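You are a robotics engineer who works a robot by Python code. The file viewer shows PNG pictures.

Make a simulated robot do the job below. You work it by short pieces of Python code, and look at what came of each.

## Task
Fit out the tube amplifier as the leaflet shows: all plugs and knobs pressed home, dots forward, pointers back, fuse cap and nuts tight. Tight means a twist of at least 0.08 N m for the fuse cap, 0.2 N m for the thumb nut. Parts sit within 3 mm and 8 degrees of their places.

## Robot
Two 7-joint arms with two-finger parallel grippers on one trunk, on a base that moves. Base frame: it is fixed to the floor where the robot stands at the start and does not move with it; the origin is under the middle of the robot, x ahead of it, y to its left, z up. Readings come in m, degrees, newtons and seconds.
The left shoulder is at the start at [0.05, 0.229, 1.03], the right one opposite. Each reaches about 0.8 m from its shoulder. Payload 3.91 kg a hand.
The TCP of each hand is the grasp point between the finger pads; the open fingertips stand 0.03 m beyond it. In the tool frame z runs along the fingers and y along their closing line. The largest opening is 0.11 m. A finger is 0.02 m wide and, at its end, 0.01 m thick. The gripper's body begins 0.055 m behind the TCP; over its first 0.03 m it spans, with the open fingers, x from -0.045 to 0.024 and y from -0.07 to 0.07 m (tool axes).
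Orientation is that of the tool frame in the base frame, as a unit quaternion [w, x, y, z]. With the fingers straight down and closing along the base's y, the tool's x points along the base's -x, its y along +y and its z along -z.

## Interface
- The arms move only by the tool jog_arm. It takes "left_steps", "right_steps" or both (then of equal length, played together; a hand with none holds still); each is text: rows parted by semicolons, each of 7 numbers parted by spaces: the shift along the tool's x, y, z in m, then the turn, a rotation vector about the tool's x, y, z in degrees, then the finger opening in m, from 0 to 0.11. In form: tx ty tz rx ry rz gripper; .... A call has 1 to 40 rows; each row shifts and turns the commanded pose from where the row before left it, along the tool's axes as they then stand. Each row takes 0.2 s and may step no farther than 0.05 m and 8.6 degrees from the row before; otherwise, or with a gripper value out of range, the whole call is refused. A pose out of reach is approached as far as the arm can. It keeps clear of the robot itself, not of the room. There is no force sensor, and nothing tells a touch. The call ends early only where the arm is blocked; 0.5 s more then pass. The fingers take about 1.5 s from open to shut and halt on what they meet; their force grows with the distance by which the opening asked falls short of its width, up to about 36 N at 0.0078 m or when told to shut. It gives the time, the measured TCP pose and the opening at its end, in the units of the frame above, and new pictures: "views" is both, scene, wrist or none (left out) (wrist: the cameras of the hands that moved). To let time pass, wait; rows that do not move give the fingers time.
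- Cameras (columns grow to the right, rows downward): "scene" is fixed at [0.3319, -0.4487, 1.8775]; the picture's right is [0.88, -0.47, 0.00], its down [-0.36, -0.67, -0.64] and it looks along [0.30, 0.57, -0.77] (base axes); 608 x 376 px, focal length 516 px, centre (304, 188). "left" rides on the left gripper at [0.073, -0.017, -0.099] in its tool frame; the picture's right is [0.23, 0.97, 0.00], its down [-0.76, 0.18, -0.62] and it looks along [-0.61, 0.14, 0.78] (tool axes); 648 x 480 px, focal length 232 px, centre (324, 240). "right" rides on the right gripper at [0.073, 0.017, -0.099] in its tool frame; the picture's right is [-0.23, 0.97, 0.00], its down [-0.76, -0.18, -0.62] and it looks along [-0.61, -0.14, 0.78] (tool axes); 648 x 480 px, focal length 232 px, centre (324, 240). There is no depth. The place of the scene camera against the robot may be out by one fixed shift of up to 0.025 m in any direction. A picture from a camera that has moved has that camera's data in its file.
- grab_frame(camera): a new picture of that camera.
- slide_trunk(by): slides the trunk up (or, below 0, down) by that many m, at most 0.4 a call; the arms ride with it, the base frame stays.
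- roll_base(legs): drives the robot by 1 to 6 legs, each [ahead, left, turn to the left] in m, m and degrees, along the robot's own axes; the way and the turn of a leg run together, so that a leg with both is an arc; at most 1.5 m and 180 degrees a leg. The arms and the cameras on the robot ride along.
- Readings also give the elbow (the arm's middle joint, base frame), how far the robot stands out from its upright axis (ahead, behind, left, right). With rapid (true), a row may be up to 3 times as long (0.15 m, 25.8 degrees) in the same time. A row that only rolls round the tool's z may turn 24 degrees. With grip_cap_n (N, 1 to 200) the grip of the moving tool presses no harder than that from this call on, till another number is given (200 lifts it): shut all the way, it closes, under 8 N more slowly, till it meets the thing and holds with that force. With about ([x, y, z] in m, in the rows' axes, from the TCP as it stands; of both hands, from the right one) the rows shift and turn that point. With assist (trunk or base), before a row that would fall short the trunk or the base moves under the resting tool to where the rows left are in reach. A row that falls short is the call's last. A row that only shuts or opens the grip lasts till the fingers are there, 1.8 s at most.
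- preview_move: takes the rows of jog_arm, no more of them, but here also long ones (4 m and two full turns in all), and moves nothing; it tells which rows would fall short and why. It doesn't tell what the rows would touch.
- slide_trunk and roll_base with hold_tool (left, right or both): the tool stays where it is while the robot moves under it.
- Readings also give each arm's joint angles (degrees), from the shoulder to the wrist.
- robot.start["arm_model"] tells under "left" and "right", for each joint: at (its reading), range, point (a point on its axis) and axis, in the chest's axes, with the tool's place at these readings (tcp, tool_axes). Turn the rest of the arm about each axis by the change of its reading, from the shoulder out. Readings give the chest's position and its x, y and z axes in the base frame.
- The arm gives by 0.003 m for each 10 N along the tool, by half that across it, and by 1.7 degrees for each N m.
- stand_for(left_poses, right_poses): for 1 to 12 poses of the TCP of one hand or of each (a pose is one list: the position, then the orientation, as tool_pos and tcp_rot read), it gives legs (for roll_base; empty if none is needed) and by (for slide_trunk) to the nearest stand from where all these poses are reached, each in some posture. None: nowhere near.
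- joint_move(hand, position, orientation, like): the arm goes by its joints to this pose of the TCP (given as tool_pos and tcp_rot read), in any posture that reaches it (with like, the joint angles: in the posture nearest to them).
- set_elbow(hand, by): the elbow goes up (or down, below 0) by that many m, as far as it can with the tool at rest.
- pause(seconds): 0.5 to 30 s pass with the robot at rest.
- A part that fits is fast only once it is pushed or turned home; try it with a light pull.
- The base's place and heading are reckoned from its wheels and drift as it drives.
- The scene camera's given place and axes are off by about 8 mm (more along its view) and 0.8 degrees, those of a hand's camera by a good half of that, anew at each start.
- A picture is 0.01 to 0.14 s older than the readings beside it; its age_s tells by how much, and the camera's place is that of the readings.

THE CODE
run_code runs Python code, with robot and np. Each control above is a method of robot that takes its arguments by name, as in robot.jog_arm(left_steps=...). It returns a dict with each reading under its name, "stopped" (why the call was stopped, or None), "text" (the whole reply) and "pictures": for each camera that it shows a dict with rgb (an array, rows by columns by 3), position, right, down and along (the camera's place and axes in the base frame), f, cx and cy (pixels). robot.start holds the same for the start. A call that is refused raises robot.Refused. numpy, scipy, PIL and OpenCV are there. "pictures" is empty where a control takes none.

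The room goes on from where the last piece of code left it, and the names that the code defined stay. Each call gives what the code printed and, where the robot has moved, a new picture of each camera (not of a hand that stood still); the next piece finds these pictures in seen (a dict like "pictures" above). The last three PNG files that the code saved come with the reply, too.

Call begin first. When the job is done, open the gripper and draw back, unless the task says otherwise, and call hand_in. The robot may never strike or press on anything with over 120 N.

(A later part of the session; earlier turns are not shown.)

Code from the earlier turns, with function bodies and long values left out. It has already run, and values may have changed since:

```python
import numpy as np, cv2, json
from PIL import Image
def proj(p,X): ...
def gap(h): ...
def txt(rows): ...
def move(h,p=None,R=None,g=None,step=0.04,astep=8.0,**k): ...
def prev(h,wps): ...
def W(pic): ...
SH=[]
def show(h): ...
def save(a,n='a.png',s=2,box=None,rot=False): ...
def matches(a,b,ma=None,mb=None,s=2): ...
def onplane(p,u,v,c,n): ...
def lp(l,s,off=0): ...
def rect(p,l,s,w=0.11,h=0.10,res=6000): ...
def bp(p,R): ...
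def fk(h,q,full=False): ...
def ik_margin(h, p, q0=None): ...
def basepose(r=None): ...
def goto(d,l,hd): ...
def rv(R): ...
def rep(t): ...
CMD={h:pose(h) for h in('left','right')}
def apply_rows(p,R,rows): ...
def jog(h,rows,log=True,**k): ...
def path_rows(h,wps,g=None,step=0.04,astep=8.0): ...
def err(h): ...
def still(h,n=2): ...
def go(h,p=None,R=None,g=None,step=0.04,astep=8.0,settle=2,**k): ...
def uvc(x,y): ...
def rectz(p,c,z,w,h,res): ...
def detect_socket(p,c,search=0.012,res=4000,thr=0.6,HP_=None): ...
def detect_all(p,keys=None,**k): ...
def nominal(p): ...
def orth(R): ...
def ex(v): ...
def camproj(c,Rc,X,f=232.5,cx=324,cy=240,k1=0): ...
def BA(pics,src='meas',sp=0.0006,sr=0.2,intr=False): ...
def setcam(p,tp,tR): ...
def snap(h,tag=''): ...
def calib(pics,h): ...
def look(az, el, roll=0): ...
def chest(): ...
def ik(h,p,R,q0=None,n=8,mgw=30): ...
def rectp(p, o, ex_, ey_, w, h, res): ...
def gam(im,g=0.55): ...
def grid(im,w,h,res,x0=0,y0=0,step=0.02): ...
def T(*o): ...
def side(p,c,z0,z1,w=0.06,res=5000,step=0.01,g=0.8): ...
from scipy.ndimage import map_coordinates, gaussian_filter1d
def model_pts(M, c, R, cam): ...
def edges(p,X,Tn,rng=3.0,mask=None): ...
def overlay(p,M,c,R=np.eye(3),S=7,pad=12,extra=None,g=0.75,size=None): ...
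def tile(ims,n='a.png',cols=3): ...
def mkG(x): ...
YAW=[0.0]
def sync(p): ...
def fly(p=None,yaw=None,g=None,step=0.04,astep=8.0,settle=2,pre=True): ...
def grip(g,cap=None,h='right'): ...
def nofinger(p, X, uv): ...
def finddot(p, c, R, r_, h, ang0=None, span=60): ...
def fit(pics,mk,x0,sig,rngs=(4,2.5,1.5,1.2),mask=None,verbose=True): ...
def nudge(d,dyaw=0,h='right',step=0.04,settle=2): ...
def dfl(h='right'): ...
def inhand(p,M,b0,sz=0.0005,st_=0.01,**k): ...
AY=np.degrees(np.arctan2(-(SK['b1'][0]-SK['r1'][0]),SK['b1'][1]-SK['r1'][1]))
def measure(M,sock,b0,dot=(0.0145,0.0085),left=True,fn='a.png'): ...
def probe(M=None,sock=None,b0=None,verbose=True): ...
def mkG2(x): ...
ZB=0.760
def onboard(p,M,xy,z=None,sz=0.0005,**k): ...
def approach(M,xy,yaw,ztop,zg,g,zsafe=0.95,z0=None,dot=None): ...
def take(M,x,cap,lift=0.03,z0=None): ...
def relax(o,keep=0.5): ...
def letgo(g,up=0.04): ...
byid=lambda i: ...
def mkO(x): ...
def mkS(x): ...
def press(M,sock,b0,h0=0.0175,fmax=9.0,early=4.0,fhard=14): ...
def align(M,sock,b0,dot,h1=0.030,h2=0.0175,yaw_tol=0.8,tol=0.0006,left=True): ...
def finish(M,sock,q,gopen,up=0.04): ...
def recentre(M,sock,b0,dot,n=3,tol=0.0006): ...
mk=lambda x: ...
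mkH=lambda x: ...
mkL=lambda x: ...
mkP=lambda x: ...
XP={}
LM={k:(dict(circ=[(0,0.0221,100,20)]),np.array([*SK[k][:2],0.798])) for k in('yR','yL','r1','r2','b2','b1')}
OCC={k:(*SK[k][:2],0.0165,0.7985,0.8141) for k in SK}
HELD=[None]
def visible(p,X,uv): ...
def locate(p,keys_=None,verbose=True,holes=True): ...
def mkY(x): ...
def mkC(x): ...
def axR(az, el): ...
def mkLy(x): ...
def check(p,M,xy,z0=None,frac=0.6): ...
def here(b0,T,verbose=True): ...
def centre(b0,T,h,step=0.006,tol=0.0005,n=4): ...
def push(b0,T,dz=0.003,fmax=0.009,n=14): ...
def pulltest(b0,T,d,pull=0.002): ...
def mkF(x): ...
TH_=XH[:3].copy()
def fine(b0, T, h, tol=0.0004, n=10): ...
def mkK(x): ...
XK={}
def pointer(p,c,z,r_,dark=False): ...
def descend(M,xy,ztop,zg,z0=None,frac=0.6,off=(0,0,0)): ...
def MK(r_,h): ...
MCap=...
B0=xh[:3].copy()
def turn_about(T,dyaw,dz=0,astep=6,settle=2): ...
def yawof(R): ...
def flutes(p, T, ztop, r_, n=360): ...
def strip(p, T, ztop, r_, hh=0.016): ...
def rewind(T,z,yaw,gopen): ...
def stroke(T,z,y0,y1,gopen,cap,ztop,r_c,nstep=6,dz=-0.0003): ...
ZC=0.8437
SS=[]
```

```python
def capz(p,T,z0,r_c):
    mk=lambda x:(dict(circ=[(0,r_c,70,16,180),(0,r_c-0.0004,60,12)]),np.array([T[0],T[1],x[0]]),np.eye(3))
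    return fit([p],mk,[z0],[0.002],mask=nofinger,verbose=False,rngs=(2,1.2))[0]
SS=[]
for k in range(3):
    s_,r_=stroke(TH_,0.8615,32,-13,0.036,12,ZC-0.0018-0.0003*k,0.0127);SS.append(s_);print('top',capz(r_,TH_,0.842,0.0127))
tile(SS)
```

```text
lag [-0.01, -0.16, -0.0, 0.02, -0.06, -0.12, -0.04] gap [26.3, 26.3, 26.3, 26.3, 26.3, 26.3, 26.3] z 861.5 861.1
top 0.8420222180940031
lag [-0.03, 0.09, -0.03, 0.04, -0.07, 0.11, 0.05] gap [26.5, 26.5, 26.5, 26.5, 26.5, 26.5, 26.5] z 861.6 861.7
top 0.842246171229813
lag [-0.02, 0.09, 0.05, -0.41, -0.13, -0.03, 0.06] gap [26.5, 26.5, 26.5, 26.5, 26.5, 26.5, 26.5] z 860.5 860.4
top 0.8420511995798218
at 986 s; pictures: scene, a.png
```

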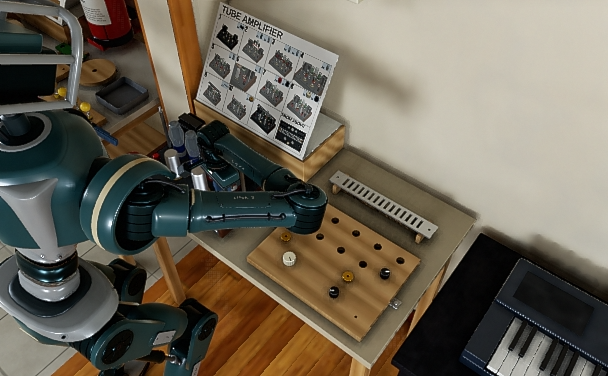

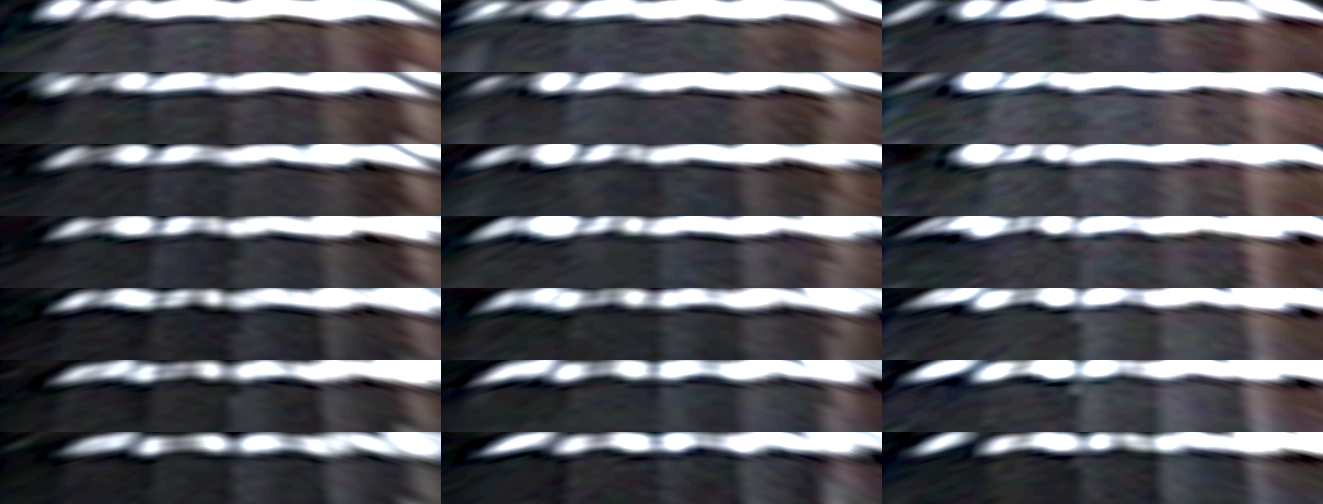

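```python
pp=[p for p in SH[-110:] if p['hand']=='right' and p['gap']<0.028 and abs(p['vp'][1]-0.1665)<0.003 and p['vp'][2]<0.864]
def rimz(p,T,r_c=0.0124):
    pc=yawof(p['vR'])+180
    A,H=np.meshgrid(np.radians(pc-12+np.arange(-25,25.1,0.5)),0.842+np.arange(0.006,-0.006,-0.0001))
    X=np.stack([T[0]+r_c*np.cos(A),T[1]+r_c*np.sin(A),H],-1);uv=proj(p,X.reshape(-1,3)).reshape(*A.shape,2).astype(np.float32)-0.5
    g=cv2.remap(p['rgb'],uv[...,0],uv[...,1],cv2.INTER_CUBIC).astype(float).mean((1,2));w=np.clip(g-(g.max()+g.min())/2,0,None)
    return (w*H[:,0]).sum()/w.sum()
zs=[(p['id'],round(yawof(p['vR'])),round(rimz(p,TH_)*1000,2)) for p in pp]
print(zs)
```

```text
[(513, 32, np.float64(845.04)), (514, 32, np.float64(842.34)), (515, 32, np.float64(842.37)), (516, 32, np.float64(842.28)), (517, 17, np.float64(842.53)), (518, 2, np.float64(842.25)), (519, -13, np.float64(842.17)), (520, -13, np.float64(842.27)), (521, -13, np.float64(842.08)), (525, 32, np.float64(842.51)), (526, 25, np.float64(842.42)), (527, 17, np.float64(842.43)), (528, 9, np.float64(842.43)), (529, 2, np.float64(842.43)), (530, -5, np.float64(842.26)), (531, -13, np.float64(842.09)), (536, 32, np.float64(842.43)), (537, 24, np.float64(842.27)), (538, 17, np.float64(842.2)), (539, 10, np.float64(841.99)), (540, 2, np.float64(842.03)), (541, -5, np.float64(841.82)), (542, -13, np.float64(841.95)), (545, 32, np.float64(842.2)), (546, 25, np.float64(842.13)), (547, 17, np.float64(842.09)), (548, 10, np.float64(842.02)), (549, 2, np.float64(841.72)), (550, -5, np.float64(841.79)), (551, -13, np.float64(841.62)), (557, 32, np.float64(841.98)), (558, 25, np.float64(841.91)), (559, 17, np.float64(841.84)), (560, 10, np.float64(841.73)), (561, 2, np.float64(841.68)), (562, -6, np.float64(841.63)), (563, -13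, np.float64(841.39)), (566, 32, np.float64(841.7)), (567, 25, np.float64(841.69)), (568, 17, np.float64(841.75)), (569, 9, np.float64(841.83)), (570, 2, np.float64(841.54)), (571, -5, np.float64(841.38)), (572, -13, np.float64(841.41)), (577, 32, np.float64(841.64)), (578, 25, np.float64(841.77)), (579, 17, np.float64(841.55)), (580, 10, np.float64(841.28)), (581, 2, np.float64(841.26)), (582, -5, np.float64(841.35)), (583, -13, np.float64(841.37)), (587, 32, np.float64(841.44)), (588, 24, np.float64(841.09)), (589, 17, np.float64(840.92)), (590, 9, np.float64(841.12)), (591, 2, np.float64(840.94)), (592, -6, np.float64(840.85)), (593, -13, np.float64(840.59)), (596, 32, np.float64(841.03)), (597, 25, np.float64(840.92)), (598, 17, np.float64(840.91)), (599, 10, np.float64(840.95)), (600, 2, np.float64(840.64)), (601, -5, np.float64(840.81)), (602, -13, np.float64(840.65)), (605, 32, np.float64(840.9)), (606, 25, np.float64(841.09)), (607, 17, np.float64(840.87)), (608, 9, np.float64(840.92)), (609, 2, np.float64(840.88)), (610, -5, np.float64(840.97)), (611, -13, np.float64(840.5))]
at 986 s; pictures: none, as the robot has not moved
```

```python
def phases(s_,n=7,per=22.5):
    h=s_.shape[0]//n;out=[]
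    for i in range(n):
        g=s_[i*h+30:(i+1)*h-4].astype(float).mean((0,2));dg=gaussian_filter1d(g,3,order=1)[80:390];a=np.arange(80,390)*0.25
        dg=dg-dg.mean();out.append(np.angle((dg*np.hanning(len(dg))*np.exp(2j*np.pi*a/per)).sum()))
    out=np.unwrap(out)*per/2/np.pi;return (out-out[0]).round(1)
for s_ in SS: print(phases(s_))
SS=[];TOT=450
for k in range(6):
    s_,r_=stroke(TH_,0.8605,32,-13,0.036,12,0.8410-0.00016*k,0.0127,dz=-0.0002);SS.append(s_);ph=phases(s_,s_.shape[0]//72);TOT+=45;print(TOT,'slip',ph,'rim',round(rimz(r_,TH_)*1000,2))
    if abs(ph[-1])>6: break
tile(SS)
```

```text
[ 0.  -1.  -1.3  0.  -0.5 -0.9 -0.3]
[ 0.  -0.3  1.6  1.1  1.4  0.8  0.3]
[ 0.   1.  -0.2  0.3  0.6 -0.3 -0.1]
lag [0.0, 0.2, 0.07, -0.15, 0.12, 0.08, 0.08] gap [26.4, 26.4, 26.4, 26.4, 26.4, 26.4, 26.4] z 860.7 860.6
495 slip [0.  0.4 1.2 0.6 1.4 1.5 1. ] rim 840.73
lag [0.01, 0.1, 0.26, -0.12, 0.21, 0.02, 0.23] gap [26.5, 26.5, 26.5, 26.5, 26.5, 26.5, 26.5] z 860.4 860.5
540 slip [ 0.  -0.5 -0.5 -0.5  0.4 -0.8 -0.4] rim 840.07
lag [-0.06, -0.35, -0.22, -0.01, -0.39, -0.14, -0.16] gap [26.3, 26.3, 26.3, 26.3, 26.3, 26.3, 26.3] z 860.4 860.1
585 slip [0.  0.6 1.2 1.5 1.  0.8 0.5] rim 839.92
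lag [-0.03, -0.01, 0.03, -0.07, -0.43, -0.01, -0.41] gap [26.5, 26.5, 26.5, 26.5, 26.5, 26.5, 26.5] z 861.2 860.9
630 slip [ 0.   0.9  1.   0.4  1.  -0.   0.3] rim 839.79
lag [-0.07, 0.12, -0.25, -0.05, 0.02, 0.21, -0.22] gap [26.4, 26.4, 26.4, 26.4, 26.4, 26.4, 26.4] z 861.6 861.4
675 slip [ 0.  -0.1  0.6  0.4  1.5  0.8  0.7] rim 839.57
lag [-0.02, 0.01, 0.08, -0.26, -0.21, -0.09, 0.04] gap [26.8, 26.8, 26.8, 26.8, 26.8, 26.8, 26.8] z 860.6 860.5
720 slip [0.  0.3 0.2 0.3 0.3 0.1 0.4] rim 839.61
at 1050 s; pictures: scene, a.png
```

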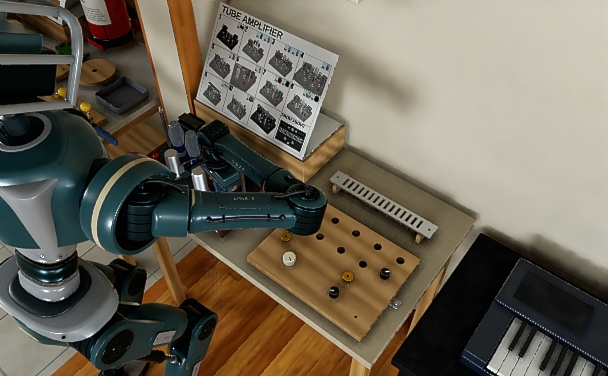

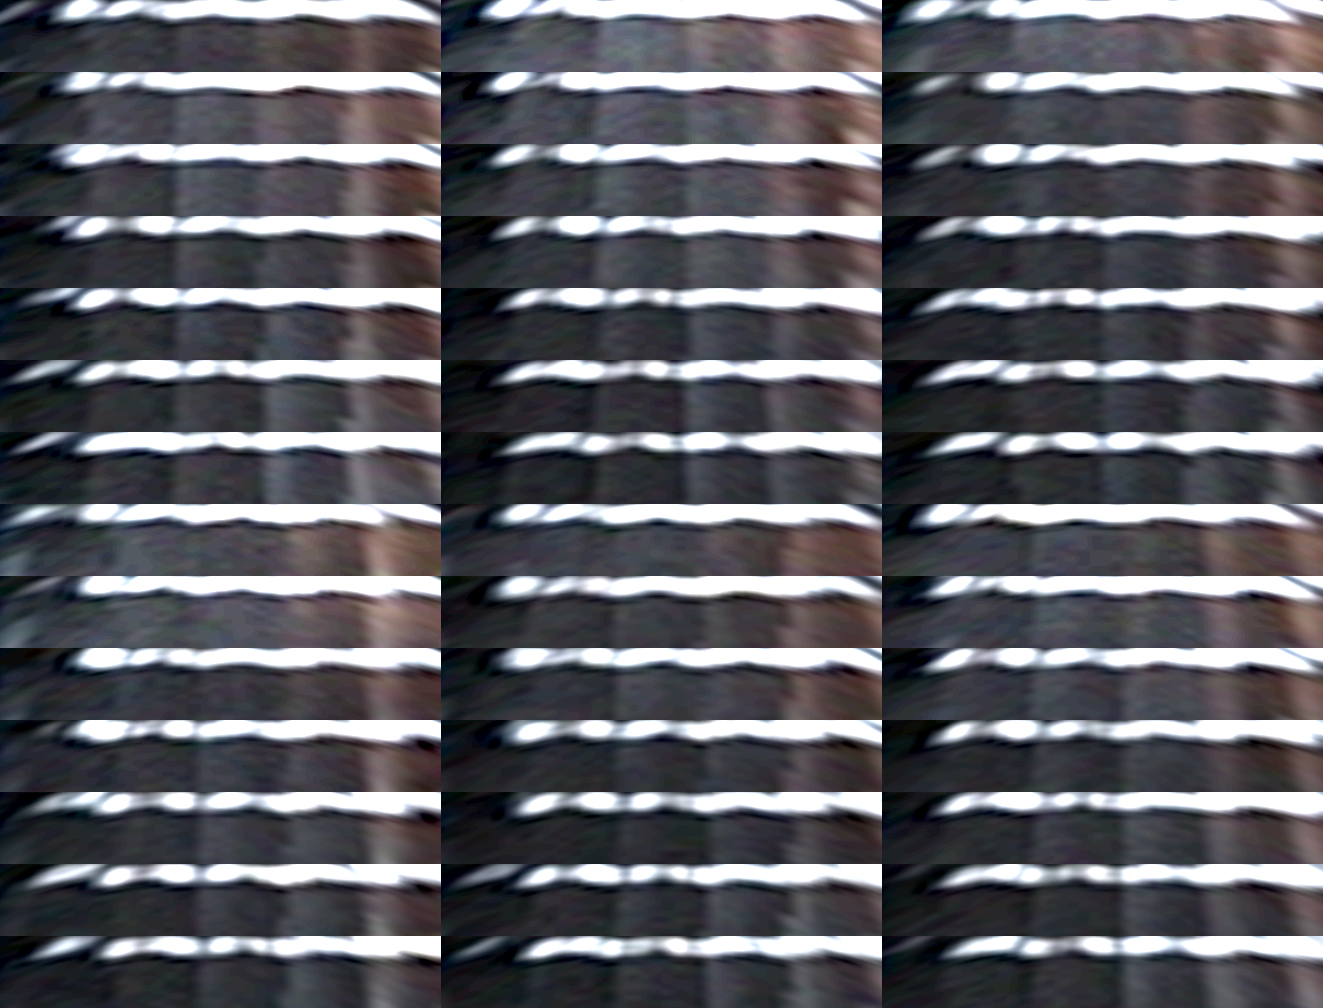

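```python
SS=[]
for k in range(9):
    s_,r_=stroke(TH_,0.860,32,-13,0.036,12,0.8398-0.00017*k,0.0127,dz=-0.0002);SS.append(s_);ph=phases(s_,s_.shape[0]//72);TOT+=45;print(TOT,'slip',ph,'rim',round(rimz(r_,TH_)*1000,2))
    if abs(ph[-1])>6: break
tile(SS[-3:])
```

```text
lag [-0.01, 0.08, -0.01, -0.02, 0.08, -0.33, 0.0] gap [26.5, 26.5, 26.5, 26.5, 26.5, 26.5, 26.5] z 859.3 859.2
765 slip [ 0.  -0.5  0.5  0.5  1.4  0.9  1. ] rim 838.98
lag [-0.06, -0.01, 0.14, 0.03, -0.34, 0.01, 0.06] gap [26.4, 26.4, 26.4, 26.4, 26.4, 26.4, 26.4] z 859.6 859.5
810 slip [0.  1.2 2.5 1.3 1.1 1.4 1.3] rim 839.04
lag [0.17, 0.03, 0.0, 0.11, 0.2, 0.32, -0.07] gap [26.5, 26.5, 26.5, 26.5, 26.5, 26.5, 26.5] z 860.4 860.0
855 slip [0.  0.3 1.  0.3 0.6 0.3 0.1] rim 838.86
lag [0.01, 0.11, 0.31, -0.08, 0.19, -0.05, 0.04] gap [26.5, 26.5, 26.5, 26.5, 26.5, 26.5, 26.5] z 859.8 859.6
900 slip [ 0.  -0.7 -0.3 -0.9 -0.4 -0.6 -1. ] rim 838.81
lag [-0.02, 0.02, 0.11, -0.19, 0.09, 0.02, -0.33] gap [26.7, 26.7, 26.7, 26.7, 26.7, 26.7, 26.7] z 860.3 860.1
945 slip [0.  0.1 1.3 1.1 1.3 1.  0.8] rim 838.47
lag [0.01, 0.04, -0.14, 0.19, -0.02, 0.12, 0.03] gap [26.0, 26.0, 26.0, 26.0, 26.0, 26.0, 26.0] z 859.9 859.9
990 slip [0.  0.8 2.1 1.4 2.3 2.2 2.1] rim 838.16
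lag [-0.04, -0.17, 0.04, 0.01, 0.11, -0.36, -0.11] gap [26.3, 26.3, 26.3, 26.2, 26.2, 26.2, 26.2] z 860.1 859.9
1035 slip [ 0.  -0.7 -0.1 -0.3 -0.2 -0.2 -0.8] rim 838.25
lag [-0.05, 0.11, 0.24, 0.11, -0.03, 0.15, 0.2] gap [26.5, 26.5, 26.5, 26.5, 26.5, 26.2, 26.2] z 860.2 859.8
1080 slip [ 0.   0.7 -0.1  1.3  1.4  3.5  3.6] rim 837.78
lag [-0.1, 0.16, -0.03, -0.14, 0.18, 0.11, -0.03] gap [26.2, 26.1, 26.2, 26.1, 25.9, 26.4, 26.5] z 861.1 860.8
1125 slip [ 0.   3.6  5.8 14.9 22.  30.2 38.8] rim 837.79
at 1153 s; pictures: scene, a.png
```

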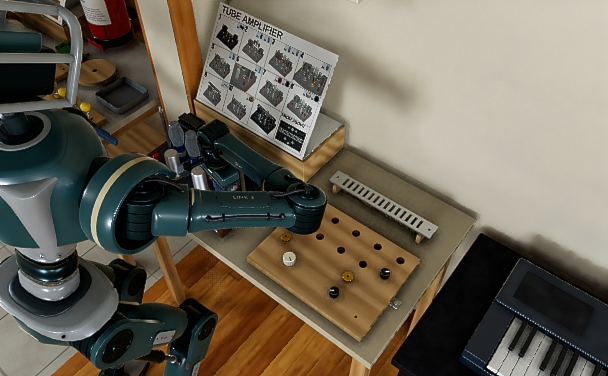

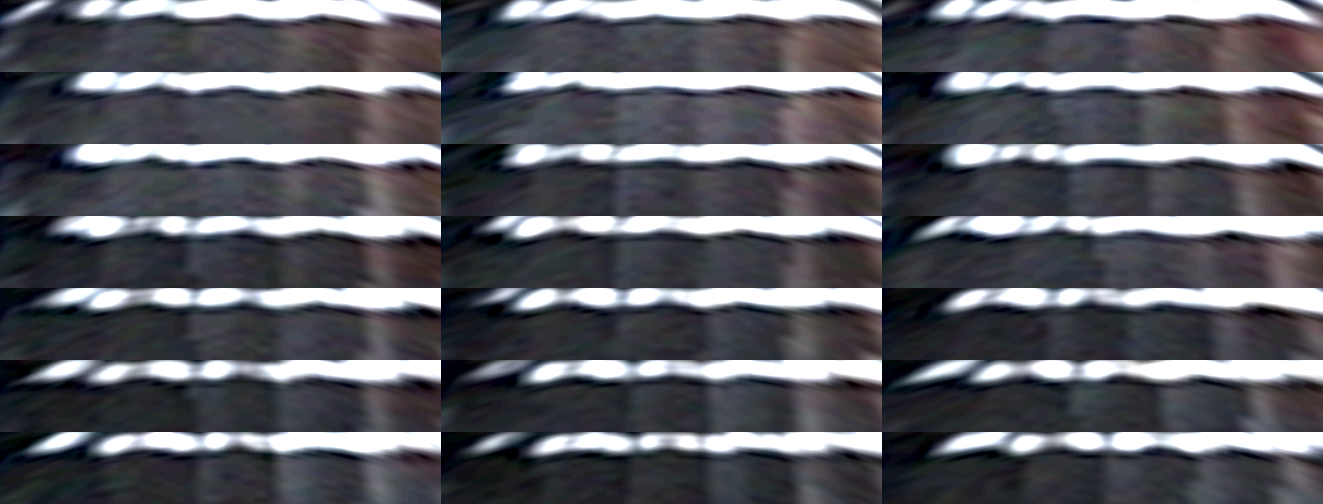

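```python
s_,r_=stroke(TH_,0.8595,22,-8,0.036,16,0.838,0.0127,dz=0);print(phases(s_,s_.shape[0]//72),rimz(r_,TH_))
grip(0.036);HELD[0]=None
a=snap('right');locate(a);sync(a);YAW[0]=yawof(a['vR'])
nudge([0,0,0.03],step=0.006);fly([0.668,0.1665,0.93],0,step=0.015)
LM.pop('holder');OCC['cap']=(TH_[0],TH_[1],0.013,0.814,0.839)
b=snap('right');locate(b);sync(b);l_=snap('left')
print((onboard(b,MCap,TH_,0.815,sz=0.001)-TH_)*1000)
tile([s_,overlay(b,MCap,np.array([TH_[0],TH_[1],0.8148]),size=500,pad=20,g=0.5),side(l_,TH_,0.79,0.86,0.07,7000,g=0.6)])
```

```text
lag [-0.08, 0.52, 0.5, 0.45, 0.32, 0.47, 0.52] gap [26.0, 26.0, 26.0, 26.0, 26.0, 25.9, 26.3] z 860.1 860.1
[ 0.   5.3 10.8 15.1 21.5 26.8 32.6] 0.8379203259489205
locate holes 0 edges 92 d [ 0.11 -0.1   0.18] sd [0.11 0.08 0.18] mad 0.13
locate holes 0 edges 125 d [0.48 0.58 0.27] sd [0.17 0.14 0.24] mad 0.14
fit [0.6755 0.167  0.8149] sd [0.0005 0.0004 0.0009] n 31 / 36 mad 0.41
[-0.3445  0.4901 -7.1245]
at 1168 s; pictures: scene, right, a.png
```

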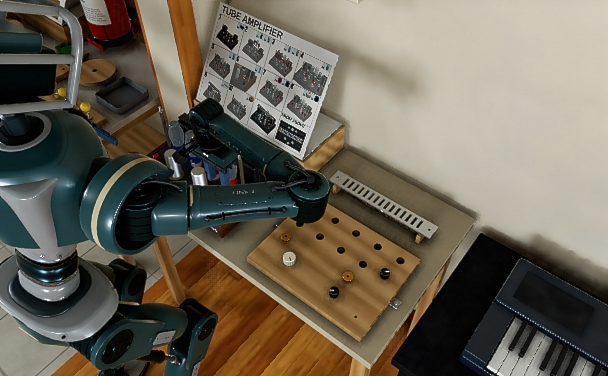

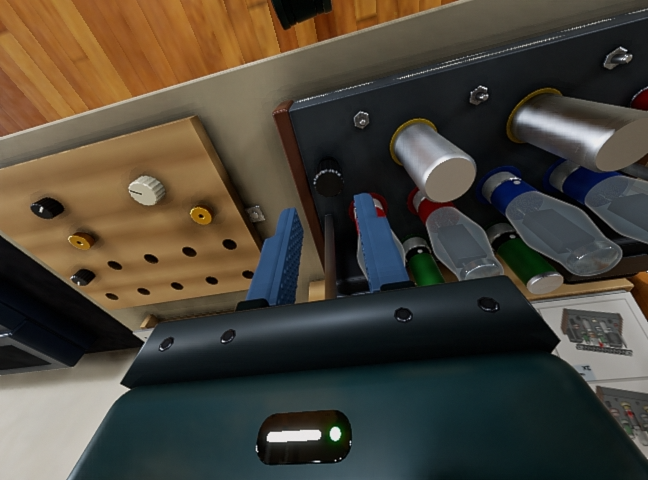

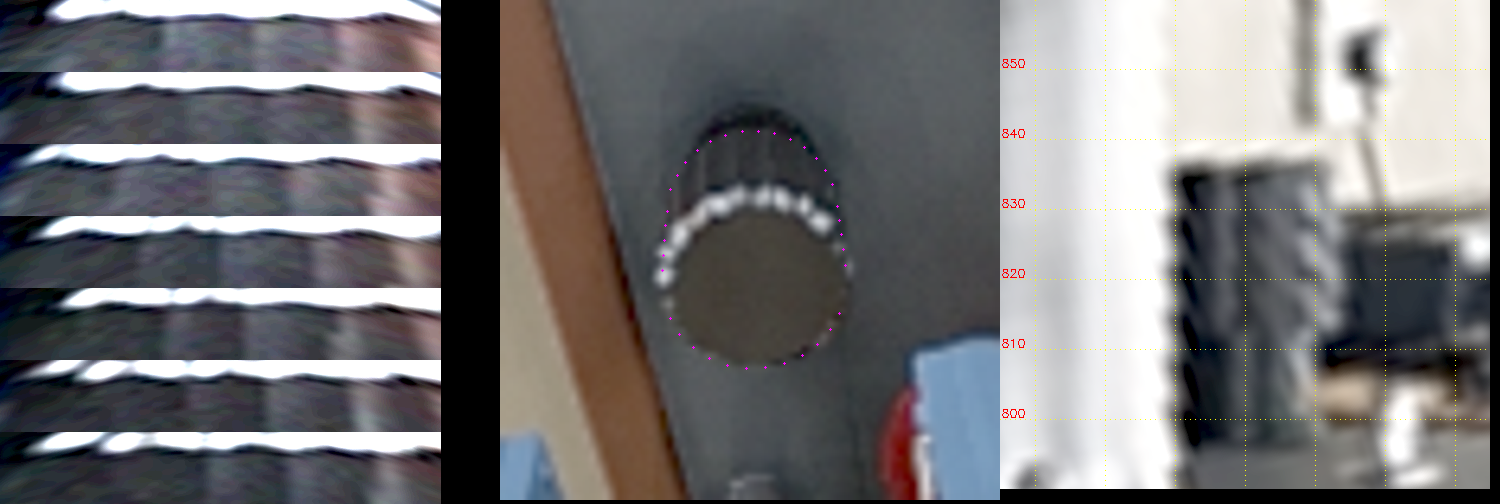

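```python
def knob_pick(nm,M,yaw,gopen,gnear,h,r_c,cap=28):
    xy=XK[nm][:2]
    fly([0.68,0.03,1.02],yaw/2,step=0.03);fly([xy[0],xy[1],0.88],yaw,g=gopen,step=0.025)
    a,b,x=descend(M,xy,ZB+h,0.7962)
    print('pre',b['vR'].T@(x-b['vp'])*1000,'pointer-yaw',pointer(b,x,x[2]+h,r_c,nm=='cream')[1]-yawof(b['vR']))
    grip(gnear)
    d,xh,m,b0=take(M,x,cap,lift=0.03)
    if gap('right')<0.018: raise RuntimeError('no grip')
    a1,a2,im=pointer(d,m[1],m[1][2]+h,r_c,nm=='cream');off=(a2-yawof(d['vR'])+180)%360-180;print('pointer in hand',off,(a1-yawof(d['vR'])+180)%360-180)
    HELD[0]=(r_c+0.001,0.017,xh[2])
    return xh[:3].copy(),off,overlay(d,*m,size=500,pad=12)
def knob_hover(k,M,B0,off,h,r_c,dark=False):
    T=np.array([XP[k][0],XP[k][1],0.8005]);p=CMD['right'][0]
    fly([p[0],p[1],0.93],step=0.02);fly([0.68,0.03,1.02],(YAW[0]-off)/2,step=0.03);fly([0.64,T[1],1.02],AY-off,step=0.03);fly([0.638,T[1],0.90],step=0.015)
    centre(B0,T,0.028,tol=0.0012)
    r_,e,d_=here(B0,T);sync(r_)
    nudge([-e[0],-e[1],0.0125-e[2]],step=0.004)
    r_,e,d_=fine(B0,T,0.0125,tol=0.00045,n=8);sync(r_)
    xh,m=inhand(r_,M,B0);print('pointer',pointer(r_,m[1],m[1][2]+h,r_c,dark)[1]-AY)
    l_=snap('left')
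    return T,[overlay(r_,*m,size=500,pad=16,extra=[T],g=0.6),side(l_,T,0.79,0.84,0.05,10000,step=0.005,g=0.7)]
MCr=MK(0.0157,0.0178);MBk=MK(0.0116,0.0175)
go('left',[0.56,0.53,0.90],look(-80,-15,0))
fly([0.668,0.1665,1.02],0,step=0.02)
B0,off,im=knob_pick('cream',MCr,-124.4,0.05,0.039,0.018,0.0157)
T_,ims=knob_hover('M',MCr,B0,off,0.018,0.0157,True)
tile([im]+ims)
```

```text
fit [ 0.6661 -0.0593  0.7599] sd [0.0002 0.0002 0.0005] n 35 / 36 mad 0.08
fit [ 0.6672 -0.0583  0.7599] sd [0.0003 0.0002 0.0004] n 36 / 36 mad 0.25
fit [ 0.6668 -0.0586  0.7597] sd [0.0003 0.0002 0.0004] n 34 / 36 mad 0.37
offset [0.15 0.14 0.87]
pre [ 0.0968  0.0202 35.661 ] pointer-yaw 0.6157590610088306
gap 0.031 (array([ 0.5, -1.1,  0.5]), array([0.02, 0.05, 0.15]))
fit [ 0.6669 -0.0588  0.7597] sd [0.0003 0.0002 0.0004] n 26 / 36 mad 0.45
inhand [ 0.0093  0.0767 35.3501]
(array([-0.2,  1.3, -0.5]), array([0.02, 0.05, 0.15]))
(array([-0.2,  1. ,  0.6]), array([0.02, 0.05, 0.15])) 0.031
fit [0.0001 0.0002 0.0356 0.0008 0.0004] sd [0.0003 0.0002 0.0004 0.0099 0.0099] n 25 / 36 mad 0.22
pointer in hand 0.17776200709823797 -1.7418979925534188
e [-1.96  0.08 28.19] give [-2.   0.   0.2] rot [ 0.08 -0.09 -0.08] tilt [0.09 0.08] gap 0.031
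e [-0.68 -0.1  28.12] give [-0.1 -0.1 -0.1] rot [ 0.01  0.   -0.04] tilt [0.09 0.09] gap 0.031
e [-0.66 -0.11 28.08] give [ 0. -0. -0.] rot [-0. -0.  0.] tilt [0.09 0.09] gap 0.031
e [ 0.46 -0.6  13.3 ] give [ 0.4 -0.6  0.8] rot [-0.03 -0.05  0.02] tilt [0.14 0.05] gap 0.031
e [ 1.25  0.01 12.22] give [ 1.5 -0.3  0.2] rot [-0.02 -0.03  0.07] tilt [0.12 0.07] gap 0.031
e [-0.27  0.27 13.31] give [0.6 0.  1.1] rot [-0.05 -0.04  0.02] tilt [0.13 0.04] gap 0.031
fit [0.0002 0.0001 0.0359 0.001  0.    ] sd [0.0003 0.0002 0.0004 0.0098 0.0099] n 28 / 36 mad 0.40
pointer 0.15146658567395932
at 1197 s; pictures: scene, right, left, a.png
```

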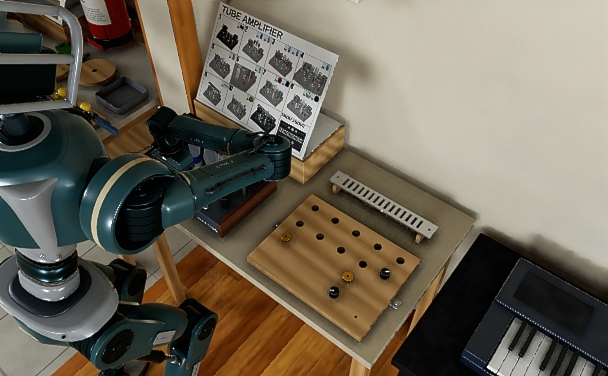

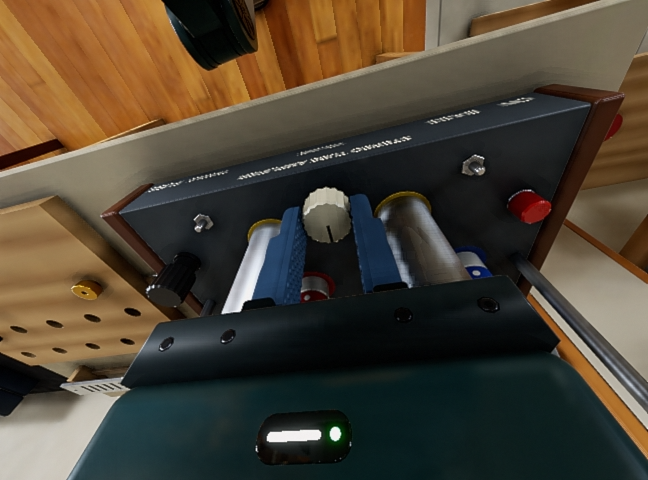

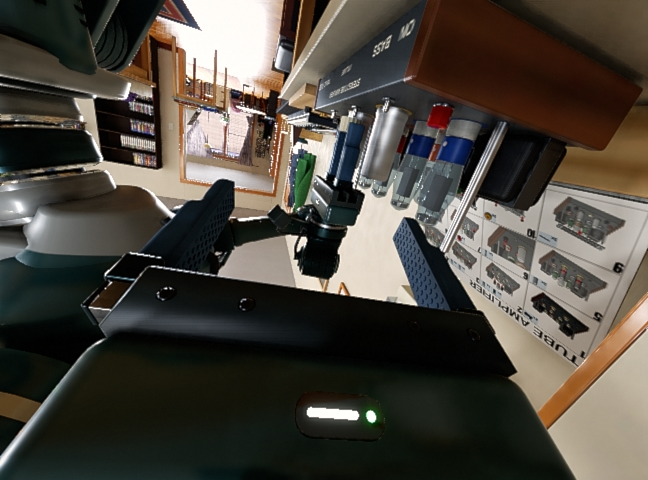

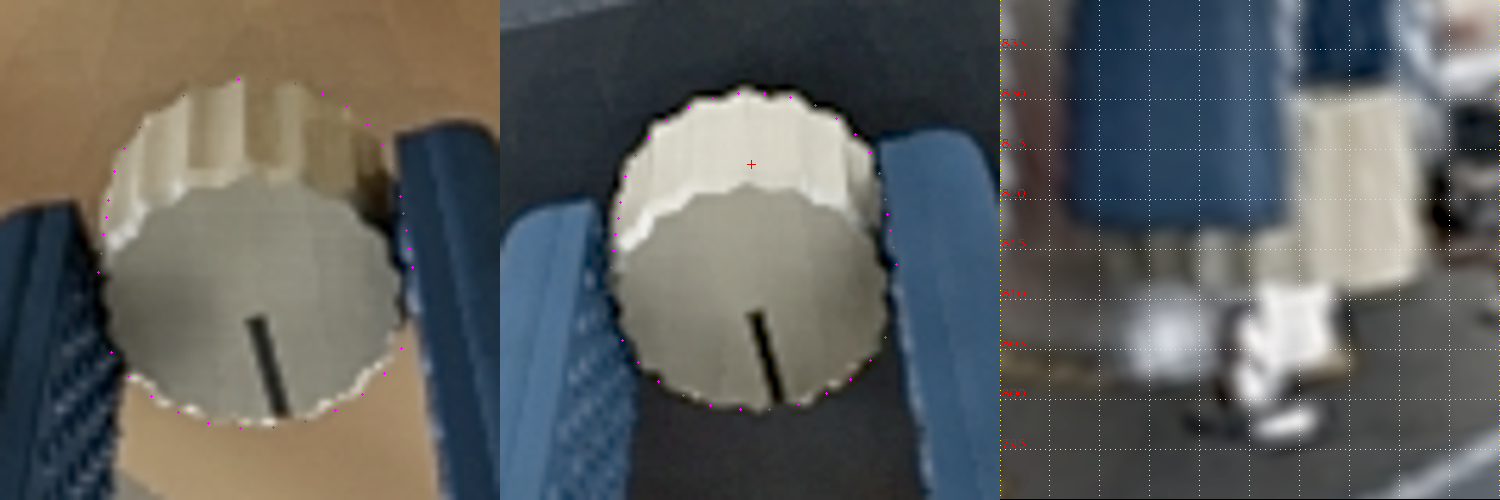

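```python
import inspect
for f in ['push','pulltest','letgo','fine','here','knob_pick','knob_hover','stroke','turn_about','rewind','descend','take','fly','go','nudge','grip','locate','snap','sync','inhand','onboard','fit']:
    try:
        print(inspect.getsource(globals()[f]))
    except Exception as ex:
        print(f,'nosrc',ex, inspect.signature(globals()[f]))
print(T_,B0,YAW,CMD)
print(OCC, HELD, list(LM.keys()))
```

```text
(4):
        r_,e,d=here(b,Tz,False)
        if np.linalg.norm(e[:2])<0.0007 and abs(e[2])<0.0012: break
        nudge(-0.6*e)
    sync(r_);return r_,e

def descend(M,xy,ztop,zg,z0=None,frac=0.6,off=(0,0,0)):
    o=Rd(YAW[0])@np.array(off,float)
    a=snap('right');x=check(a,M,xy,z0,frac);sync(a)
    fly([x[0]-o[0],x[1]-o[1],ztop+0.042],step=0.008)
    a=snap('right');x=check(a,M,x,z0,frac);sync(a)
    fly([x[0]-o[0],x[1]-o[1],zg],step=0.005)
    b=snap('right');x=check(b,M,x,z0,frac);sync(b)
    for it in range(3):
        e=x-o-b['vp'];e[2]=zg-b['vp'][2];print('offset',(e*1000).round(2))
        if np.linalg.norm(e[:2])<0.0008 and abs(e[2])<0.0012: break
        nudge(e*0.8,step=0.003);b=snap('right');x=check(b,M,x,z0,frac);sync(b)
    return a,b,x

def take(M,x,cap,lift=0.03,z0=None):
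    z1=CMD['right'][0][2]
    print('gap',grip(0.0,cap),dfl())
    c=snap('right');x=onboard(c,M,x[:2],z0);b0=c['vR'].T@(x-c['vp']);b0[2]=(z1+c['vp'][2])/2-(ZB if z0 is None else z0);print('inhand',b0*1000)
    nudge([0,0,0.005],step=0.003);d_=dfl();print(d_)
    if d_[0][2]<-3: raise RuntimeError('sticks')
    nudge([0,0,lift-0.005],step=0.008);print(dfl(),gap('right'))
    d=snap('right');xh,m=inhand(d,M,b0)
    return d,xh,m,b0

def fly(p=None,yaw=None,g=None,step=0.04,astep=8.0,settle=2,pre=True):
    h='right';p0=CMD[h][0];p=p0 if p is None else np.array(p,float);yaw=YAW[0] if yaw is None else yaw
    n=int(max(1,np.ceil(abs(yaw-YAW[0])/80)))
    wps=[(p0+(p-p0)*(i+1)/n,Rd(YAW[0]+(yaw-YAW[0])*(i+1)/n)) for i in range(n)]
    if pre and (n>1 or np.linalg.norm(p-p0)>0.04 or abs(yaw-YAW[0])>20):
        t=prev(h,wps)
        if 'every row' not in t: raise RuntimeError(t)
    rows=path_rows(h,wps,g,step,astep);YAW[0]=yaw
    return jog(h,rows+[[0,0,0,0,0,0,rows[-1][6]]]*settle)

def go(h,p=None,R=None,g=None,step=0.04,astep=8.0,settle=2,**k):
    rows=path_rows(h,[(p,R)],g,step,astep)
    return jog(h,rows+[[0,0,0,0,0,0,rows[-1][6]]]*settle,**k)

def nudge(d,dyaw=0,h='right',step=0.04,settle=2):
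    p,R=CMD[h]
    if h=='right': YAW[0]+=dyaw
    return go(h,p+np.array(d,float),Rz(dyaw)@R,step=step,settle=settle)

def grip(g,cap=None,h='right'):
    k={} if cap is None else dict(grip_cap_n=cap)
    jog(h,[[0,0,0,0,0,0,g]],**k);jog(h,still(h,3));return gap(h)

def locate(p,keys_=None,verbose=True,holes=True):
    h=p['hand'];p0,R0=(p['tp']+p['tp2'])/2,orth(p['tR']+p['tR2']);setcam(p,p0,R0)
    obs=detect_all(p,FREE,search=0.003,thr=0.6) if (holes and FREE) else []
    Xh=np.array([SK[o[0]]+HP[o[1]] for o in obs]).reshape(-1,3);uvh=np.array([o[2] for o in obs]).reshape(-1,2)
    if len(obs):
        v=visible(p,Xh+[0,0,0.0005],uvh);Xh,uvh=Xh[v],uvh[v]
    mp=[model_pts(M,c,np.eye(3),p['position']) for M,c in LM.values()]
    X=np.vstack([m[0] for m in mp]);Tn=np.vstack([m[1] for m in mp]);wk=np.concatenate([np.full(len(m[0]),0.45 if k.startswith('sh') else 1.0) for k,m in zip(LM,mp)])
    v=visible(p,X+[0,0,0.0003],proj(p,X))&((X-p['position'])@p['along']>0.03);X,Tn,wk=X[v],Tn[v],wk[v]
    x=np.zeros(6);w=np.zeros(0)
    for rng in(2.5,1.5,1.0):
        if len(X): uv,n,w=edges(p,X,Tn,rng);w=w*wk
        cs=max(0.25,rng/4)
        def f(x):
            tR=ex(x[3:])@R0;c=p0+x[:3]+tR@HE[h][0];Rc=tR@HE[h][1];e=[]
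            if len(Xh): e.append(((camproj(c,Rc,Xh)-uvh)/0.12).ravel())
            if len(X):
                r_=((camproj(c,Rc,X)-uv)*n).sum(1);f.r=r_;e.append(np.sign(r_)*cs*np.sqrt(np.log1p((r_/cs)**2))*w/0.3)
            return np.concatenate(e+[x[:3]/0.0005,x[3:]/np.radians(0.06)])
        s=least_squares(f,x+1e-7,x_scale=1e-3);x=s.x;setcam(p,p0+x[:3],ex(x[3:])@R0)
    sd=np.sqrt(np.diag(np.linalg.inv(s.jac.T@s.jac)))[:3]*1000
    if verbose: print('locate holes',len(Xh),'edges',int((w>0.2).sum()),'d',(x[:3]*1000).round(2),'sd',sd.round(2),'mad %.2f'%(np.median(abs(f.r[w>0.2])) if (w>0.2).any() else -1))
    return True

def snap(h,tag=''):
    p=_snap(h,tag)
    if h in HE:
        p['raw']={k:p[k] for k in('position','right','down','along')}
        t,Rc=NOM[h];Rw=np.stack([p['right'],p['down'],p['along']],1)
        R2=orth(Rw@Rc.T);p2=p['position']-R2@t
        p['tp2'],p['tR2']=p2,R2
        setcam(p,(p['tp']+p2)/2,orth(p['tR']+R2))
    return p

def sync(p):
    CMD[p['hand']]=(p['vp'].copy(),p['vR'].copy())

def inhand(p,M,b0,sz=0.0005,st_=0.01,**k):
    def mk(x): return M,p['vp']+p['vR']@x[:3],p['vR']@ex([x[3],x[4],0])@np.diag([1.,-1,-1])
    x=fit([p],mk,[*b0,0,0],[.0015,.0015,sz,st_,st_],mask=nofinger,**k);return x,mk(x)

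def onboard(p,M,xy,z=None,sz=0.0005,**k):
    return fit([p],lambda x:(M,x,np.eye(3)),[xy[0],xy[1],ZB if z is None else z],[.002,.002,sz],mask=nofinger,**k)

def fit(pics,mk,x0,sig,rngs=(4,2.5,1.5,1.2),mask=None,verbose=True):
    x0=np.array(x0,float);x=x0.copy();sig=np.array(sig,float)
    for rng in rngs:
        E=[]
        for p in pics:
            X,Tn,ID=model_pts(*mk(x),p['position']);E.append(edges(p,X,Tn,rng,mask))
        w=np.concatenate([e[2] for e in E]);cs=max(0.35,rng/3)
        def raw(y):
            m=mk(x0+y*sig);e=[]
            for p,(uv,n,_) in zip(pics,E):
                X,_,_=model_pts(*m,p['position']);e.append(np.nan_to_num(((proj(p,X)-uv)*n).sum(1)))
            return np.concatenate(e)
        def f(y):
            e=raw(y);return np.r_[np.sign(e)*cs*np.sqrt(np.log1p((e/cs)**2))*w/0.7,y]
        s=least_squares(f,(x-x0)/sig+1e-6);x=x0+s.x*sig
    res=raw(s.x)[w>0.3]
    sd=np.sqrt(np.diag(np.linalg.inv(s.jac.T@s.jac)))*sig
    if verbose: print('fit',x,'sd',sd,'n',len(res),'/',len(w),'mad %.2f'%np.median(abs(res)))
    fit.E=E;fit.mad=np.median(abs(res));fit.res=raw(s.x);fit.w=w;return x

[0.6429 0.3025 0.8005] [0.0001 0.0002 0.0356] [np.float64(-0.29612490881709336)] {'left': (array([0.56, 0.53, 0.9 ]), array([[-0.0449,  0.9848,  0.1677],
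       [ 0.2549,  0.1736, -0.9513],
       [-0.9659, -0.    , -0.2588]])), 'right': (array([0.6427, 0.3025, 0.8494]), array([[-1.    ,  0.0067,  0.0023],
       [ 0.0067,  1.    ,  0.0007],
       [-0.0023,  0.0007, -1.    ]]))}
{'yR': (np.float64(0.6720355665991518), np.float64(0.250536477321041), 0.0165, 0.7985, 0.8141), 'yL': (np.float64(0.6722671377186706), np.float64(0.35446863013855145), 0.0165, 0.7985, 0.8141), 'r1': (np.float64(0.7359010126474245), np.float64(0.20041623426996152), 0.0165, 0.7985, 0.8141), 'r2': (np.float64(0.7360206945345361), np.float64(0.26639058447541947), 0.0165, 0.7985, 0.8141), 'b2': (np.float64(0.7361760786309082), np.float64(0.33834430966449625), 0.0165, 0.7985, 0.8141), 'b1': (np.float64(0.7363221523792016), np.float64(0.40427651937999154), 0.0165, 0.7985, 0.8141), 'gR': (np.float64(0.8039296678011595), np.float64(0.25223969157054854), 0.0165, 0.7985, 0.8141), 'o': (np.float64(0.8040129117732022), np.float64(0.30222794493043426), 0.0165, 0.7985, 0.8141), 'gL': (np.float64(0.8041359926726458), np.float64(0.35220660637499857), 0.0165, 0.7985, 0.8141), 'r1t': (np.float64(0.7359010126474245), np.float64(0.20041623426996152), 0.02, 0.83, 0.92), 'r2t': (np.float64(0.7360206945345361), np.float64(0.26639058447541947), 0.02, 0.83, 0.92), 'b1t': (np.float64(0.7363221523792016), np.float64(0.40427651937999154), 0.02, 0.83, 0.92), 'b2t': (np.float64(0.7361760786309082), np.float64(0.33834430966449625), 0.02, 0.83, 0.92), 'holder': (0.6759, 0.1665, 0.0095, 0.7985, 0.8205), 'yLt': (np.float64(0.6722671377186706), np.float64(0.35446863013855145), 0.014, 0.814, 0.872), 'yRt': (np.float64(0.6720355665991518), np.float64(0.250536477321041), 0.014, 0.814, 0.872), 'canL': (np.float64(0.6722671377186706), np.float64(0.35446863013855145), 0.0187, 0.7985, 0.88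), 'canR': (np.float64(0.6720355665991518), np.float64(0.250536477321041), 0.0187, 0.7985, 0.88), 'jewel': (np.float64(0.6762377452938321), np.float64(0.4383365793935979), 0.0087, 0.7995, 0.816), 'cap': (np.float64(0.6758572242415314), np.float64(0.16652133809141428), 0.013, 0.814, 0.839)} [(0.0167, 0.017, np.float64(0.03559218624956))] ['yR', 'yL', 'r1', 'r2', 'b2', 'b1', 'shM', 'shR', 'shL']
at 1197 s; pictures: none, as the robot has not moved
```

```python
r_,e,d_=push(B0,T_,dz=0.002,fmax=0.007,n=12)
l_=snap('left')
xh,m=inhand(r_,MCr if 'MCr' in globals() else MK(0.0157,0.018),B0)
Image.fromarray(tile([overlay(r_,*m,size=500,pad=16,extra=[T_],g=0.6),side(l_,T_,0.79,0.84,0.05,10000,step=0.005,g=0.7)])).save('a.png')
```

```text
e [-0.35  0.28 11.2 ] give [-0.  -0.  -0.1] rot [ 0.04  0.05 -0.03] tilt [0.08 0.08] gap 0.031
e [-0.44  0.22  9.22] give [-0.2 -0.1 -0.1] rot [0.01 0.   0.01] tilt [0.13 0.05] gap 0.031
e [-0.14  0.36  7.1 ] give [ 0.2  0.2 -0.2] rot [-0.16  0.14  0.29] tilt [-0.01 -0.12] gap 0.031
e [-0.13  0.33  4.9 ] give [ 0.2  0.2 -0.4] rot [-0.18  0.14  0.21] tilt [-0.01 -0.14] gap 0.031
e [0.06 0.44 3.37] give [0.4 0.3 0.1] rot [-0.16  0.15  0.24] tilt [-0.02 -0.13] gap 0.031
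e [0.04 0.46 1.11] give [ 0.4  0.3 -0.2] rot [-0.11  0.13  0.24] tilt [ 0.01 -0.07] gap 0.031
e [ 0.25  0.47 -0.26] give [0.6 0.2 0.4] rot [0.03 0.14 0.23] tilt [-0.01  0.07] gap 0.031
e [ 0.3   0.47 -0.29] give [0.6 0.2 2.4] rot [0.04 0.06 0.21] tilt [0.07 0.08] gap 0.031
e [ 0.28  0.48 -0.22] give [0.6 0.2 4.5] rot [0.03 0.04 0.21] tilt [0.09 0.07] gap 0.031
e [ 0.32  0.44 -0.22] give [0.5 0.2 6.5] rot [-0.05 -0.12  0.26] tilt [ 0.25 -0.01] gap 0.031
e [ 0.28  0.36 -0.31] give [0.5 0.2 8.4] rot [-0.23 -0.08  0.29] tilt [ 0.21 -0.19] gap 0.031
fit [0.0001 0.0002 0.0358 0.0016 0.0005] sd [0.0003 0.0002 0.0004 0.0099 0.0099] n 27 / 36 mad 0.39
Traceback (most recent call last):
  File "code113", line 4, in <module>
    Image.fromarray(tile([overlay(r_,*m,size=500,pad=16,extra=[T_],g=0.6),side(l_,T_,0.79,0.84,0.05,10000,step=0.005,g=0.7)])).save('a.png')
    ~~~~~~~~~~~~~~~^^^^^^^^^^^^^^^^^^^^^^^^^^^^^^^^^^^^^^^^^^^^^^^^^^^^^^^^^^^^^^^^^^^^^^^^^^^^^^^^^^^^^^^^^^^^^^^^^^^^^^^^^^^
AttributeError: 'NoneType' object has no attribute '__array_interface__'
at 1205 s; pictures: scene, right, a.png
```

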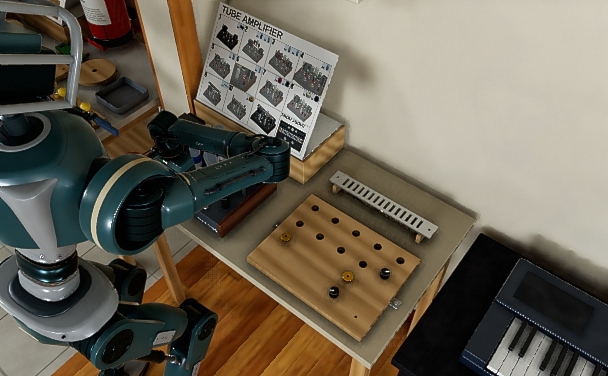

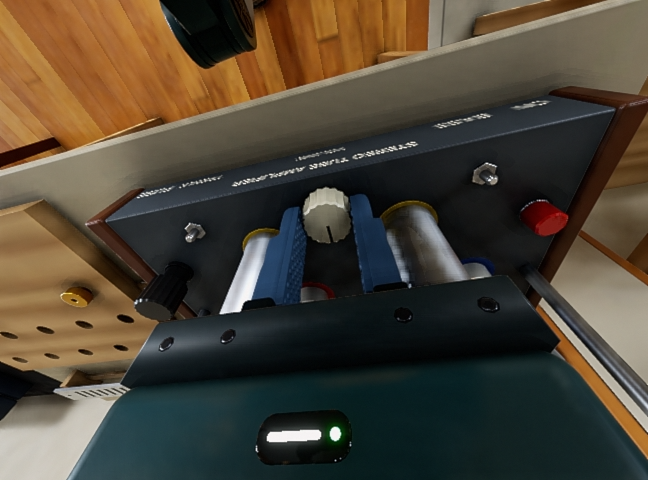

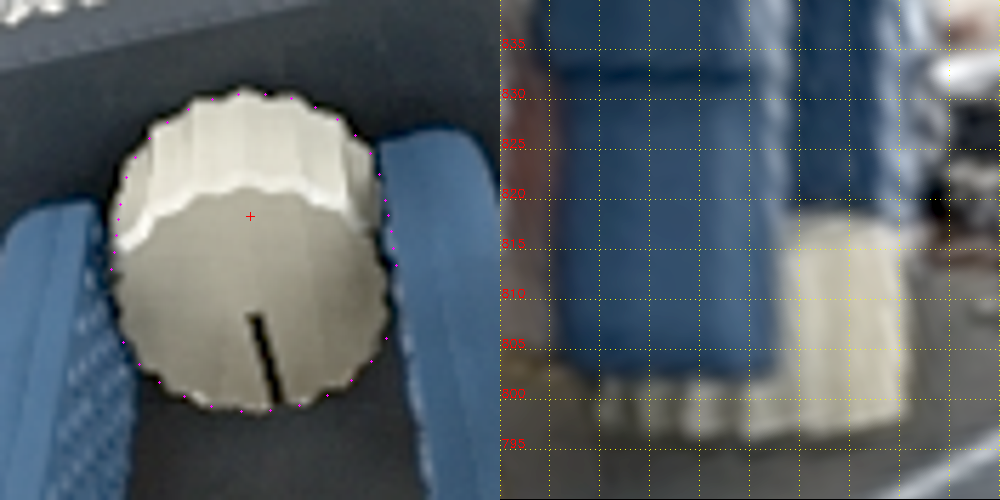

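```python
print('rise',pulltest(B0,T_,d_,pull=0.002))
```

```text
pull e [ 0.27  0.3  -0.43] give [ 0.5  0.1 -2.1] rot [-0.1  -0.02  0.27] tilt [ 0.15 -0.06] gap 0.031
e [ 0.26  0.31 -0.41] give [0.5 0.1 4.9] rot [-0.13 -0.1   0.28] tilt [ 0.23 -0.09] gap 0.031
rise -2.5099656405958015e-05
at 1208 s; pictures: scene
```

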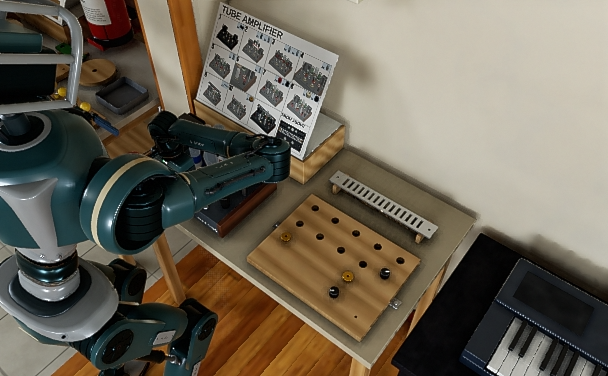

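```python
HELD[0]=None; LM.pop('shM'); OCC['kM']=(T_[0],T_[1],0.0165,0.7985,0.8195)
a,b=letgo(0.039,0.03)
print('pointer',pointer(b,T_,0.8185,0.0157,True)[:2])
im1=rectz(b,T_,0.8185,0.06,0.06,8000)
p=CMD['right'][0];fly([p[0],p[1],0.93],step=0.015);fly([p[0],p[1],1.02],step=0.03)
print(XK)
B0,off,im=knob_pick('knobB',MBk,-46.3,0.042,0.031,0.018,0.0116)
tile([gam(im1,0.7),im])
```

```text
pointer (np.float64(0.9124559677104187), np.float64(0.07401236720136575))
{'jewel': array([ 0.7354, -0.0987,  0.7601,  0.0083,  0.015 ,  0.0083]), 'cap': array([ 0.7266, -0.06  ,  0.7601,  0.0127,  0.0241,  0.0123]), 'cream': array([ 0.6673, -0.0589,  0.7601,  0.0156,  0.0175,  0.0156]), 'knobF': array([ 0.6602, -0.203 ,  0.7602,  0.0113,  0.0167,  0.0112]), 'knobB': array([ 0.7797, -0.2707,  0.7598,  0.0117,  0.0155,  0.0116])}
fit [ 0.7807 -0.271   0.7599] sd [0.0002 0.0003 0.0005] n 36 / 36 mad 0.26
fit [ 0.7793 -0.2709  0.7598] sd [0.0002 0.0003 0.0005] n 35 / 36 mad 0.44
fit [ 0.7794 -0.2711  0.7598] sd [0.0002 0.0003 0.0005] n 31 / 36 mad 0.41
offset [ 0.57 -0.16 -1.63]
fit [ 0.7797 -0.2709  0.7597] sd [0.0002 0.0003 0.0005] n 34 / 36 mad 0.39
offset [ 0.71 -0.31  0.25]
pre [-0.6219  0.2674 36.2418] pointer-yaw 0.4937777752512176
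gap 0.023 (array([-0.1, -0.2, -1.2]), array([-0.06, -0.05,  0.08]))
fit [ 0.7795 -0.2711  0.7598] sd [0.0002 0.0003 0.0005] n 21 / 36 mad 0.26
inhand [-0.6199 -0.0376 35.9477]
(array([0.3, 0.2, 0.7]), array([-0.06, -0.05,  0.08]))
(array([1. , 0.9, 1.5]), array([-0.06, -0.05,  0.08])) 0.023
fit [-0.0006 -0.0001  0.0362 -0.0001 -0.0016] sd [0.0003 0.0003 0.0005 0.0099 0.0099] n 21 / 36 mad 0.30
pointer in hand 0.15859994037083425 -1.1231583192169978
at 1228 s; pictures: scene, right, a.png
```

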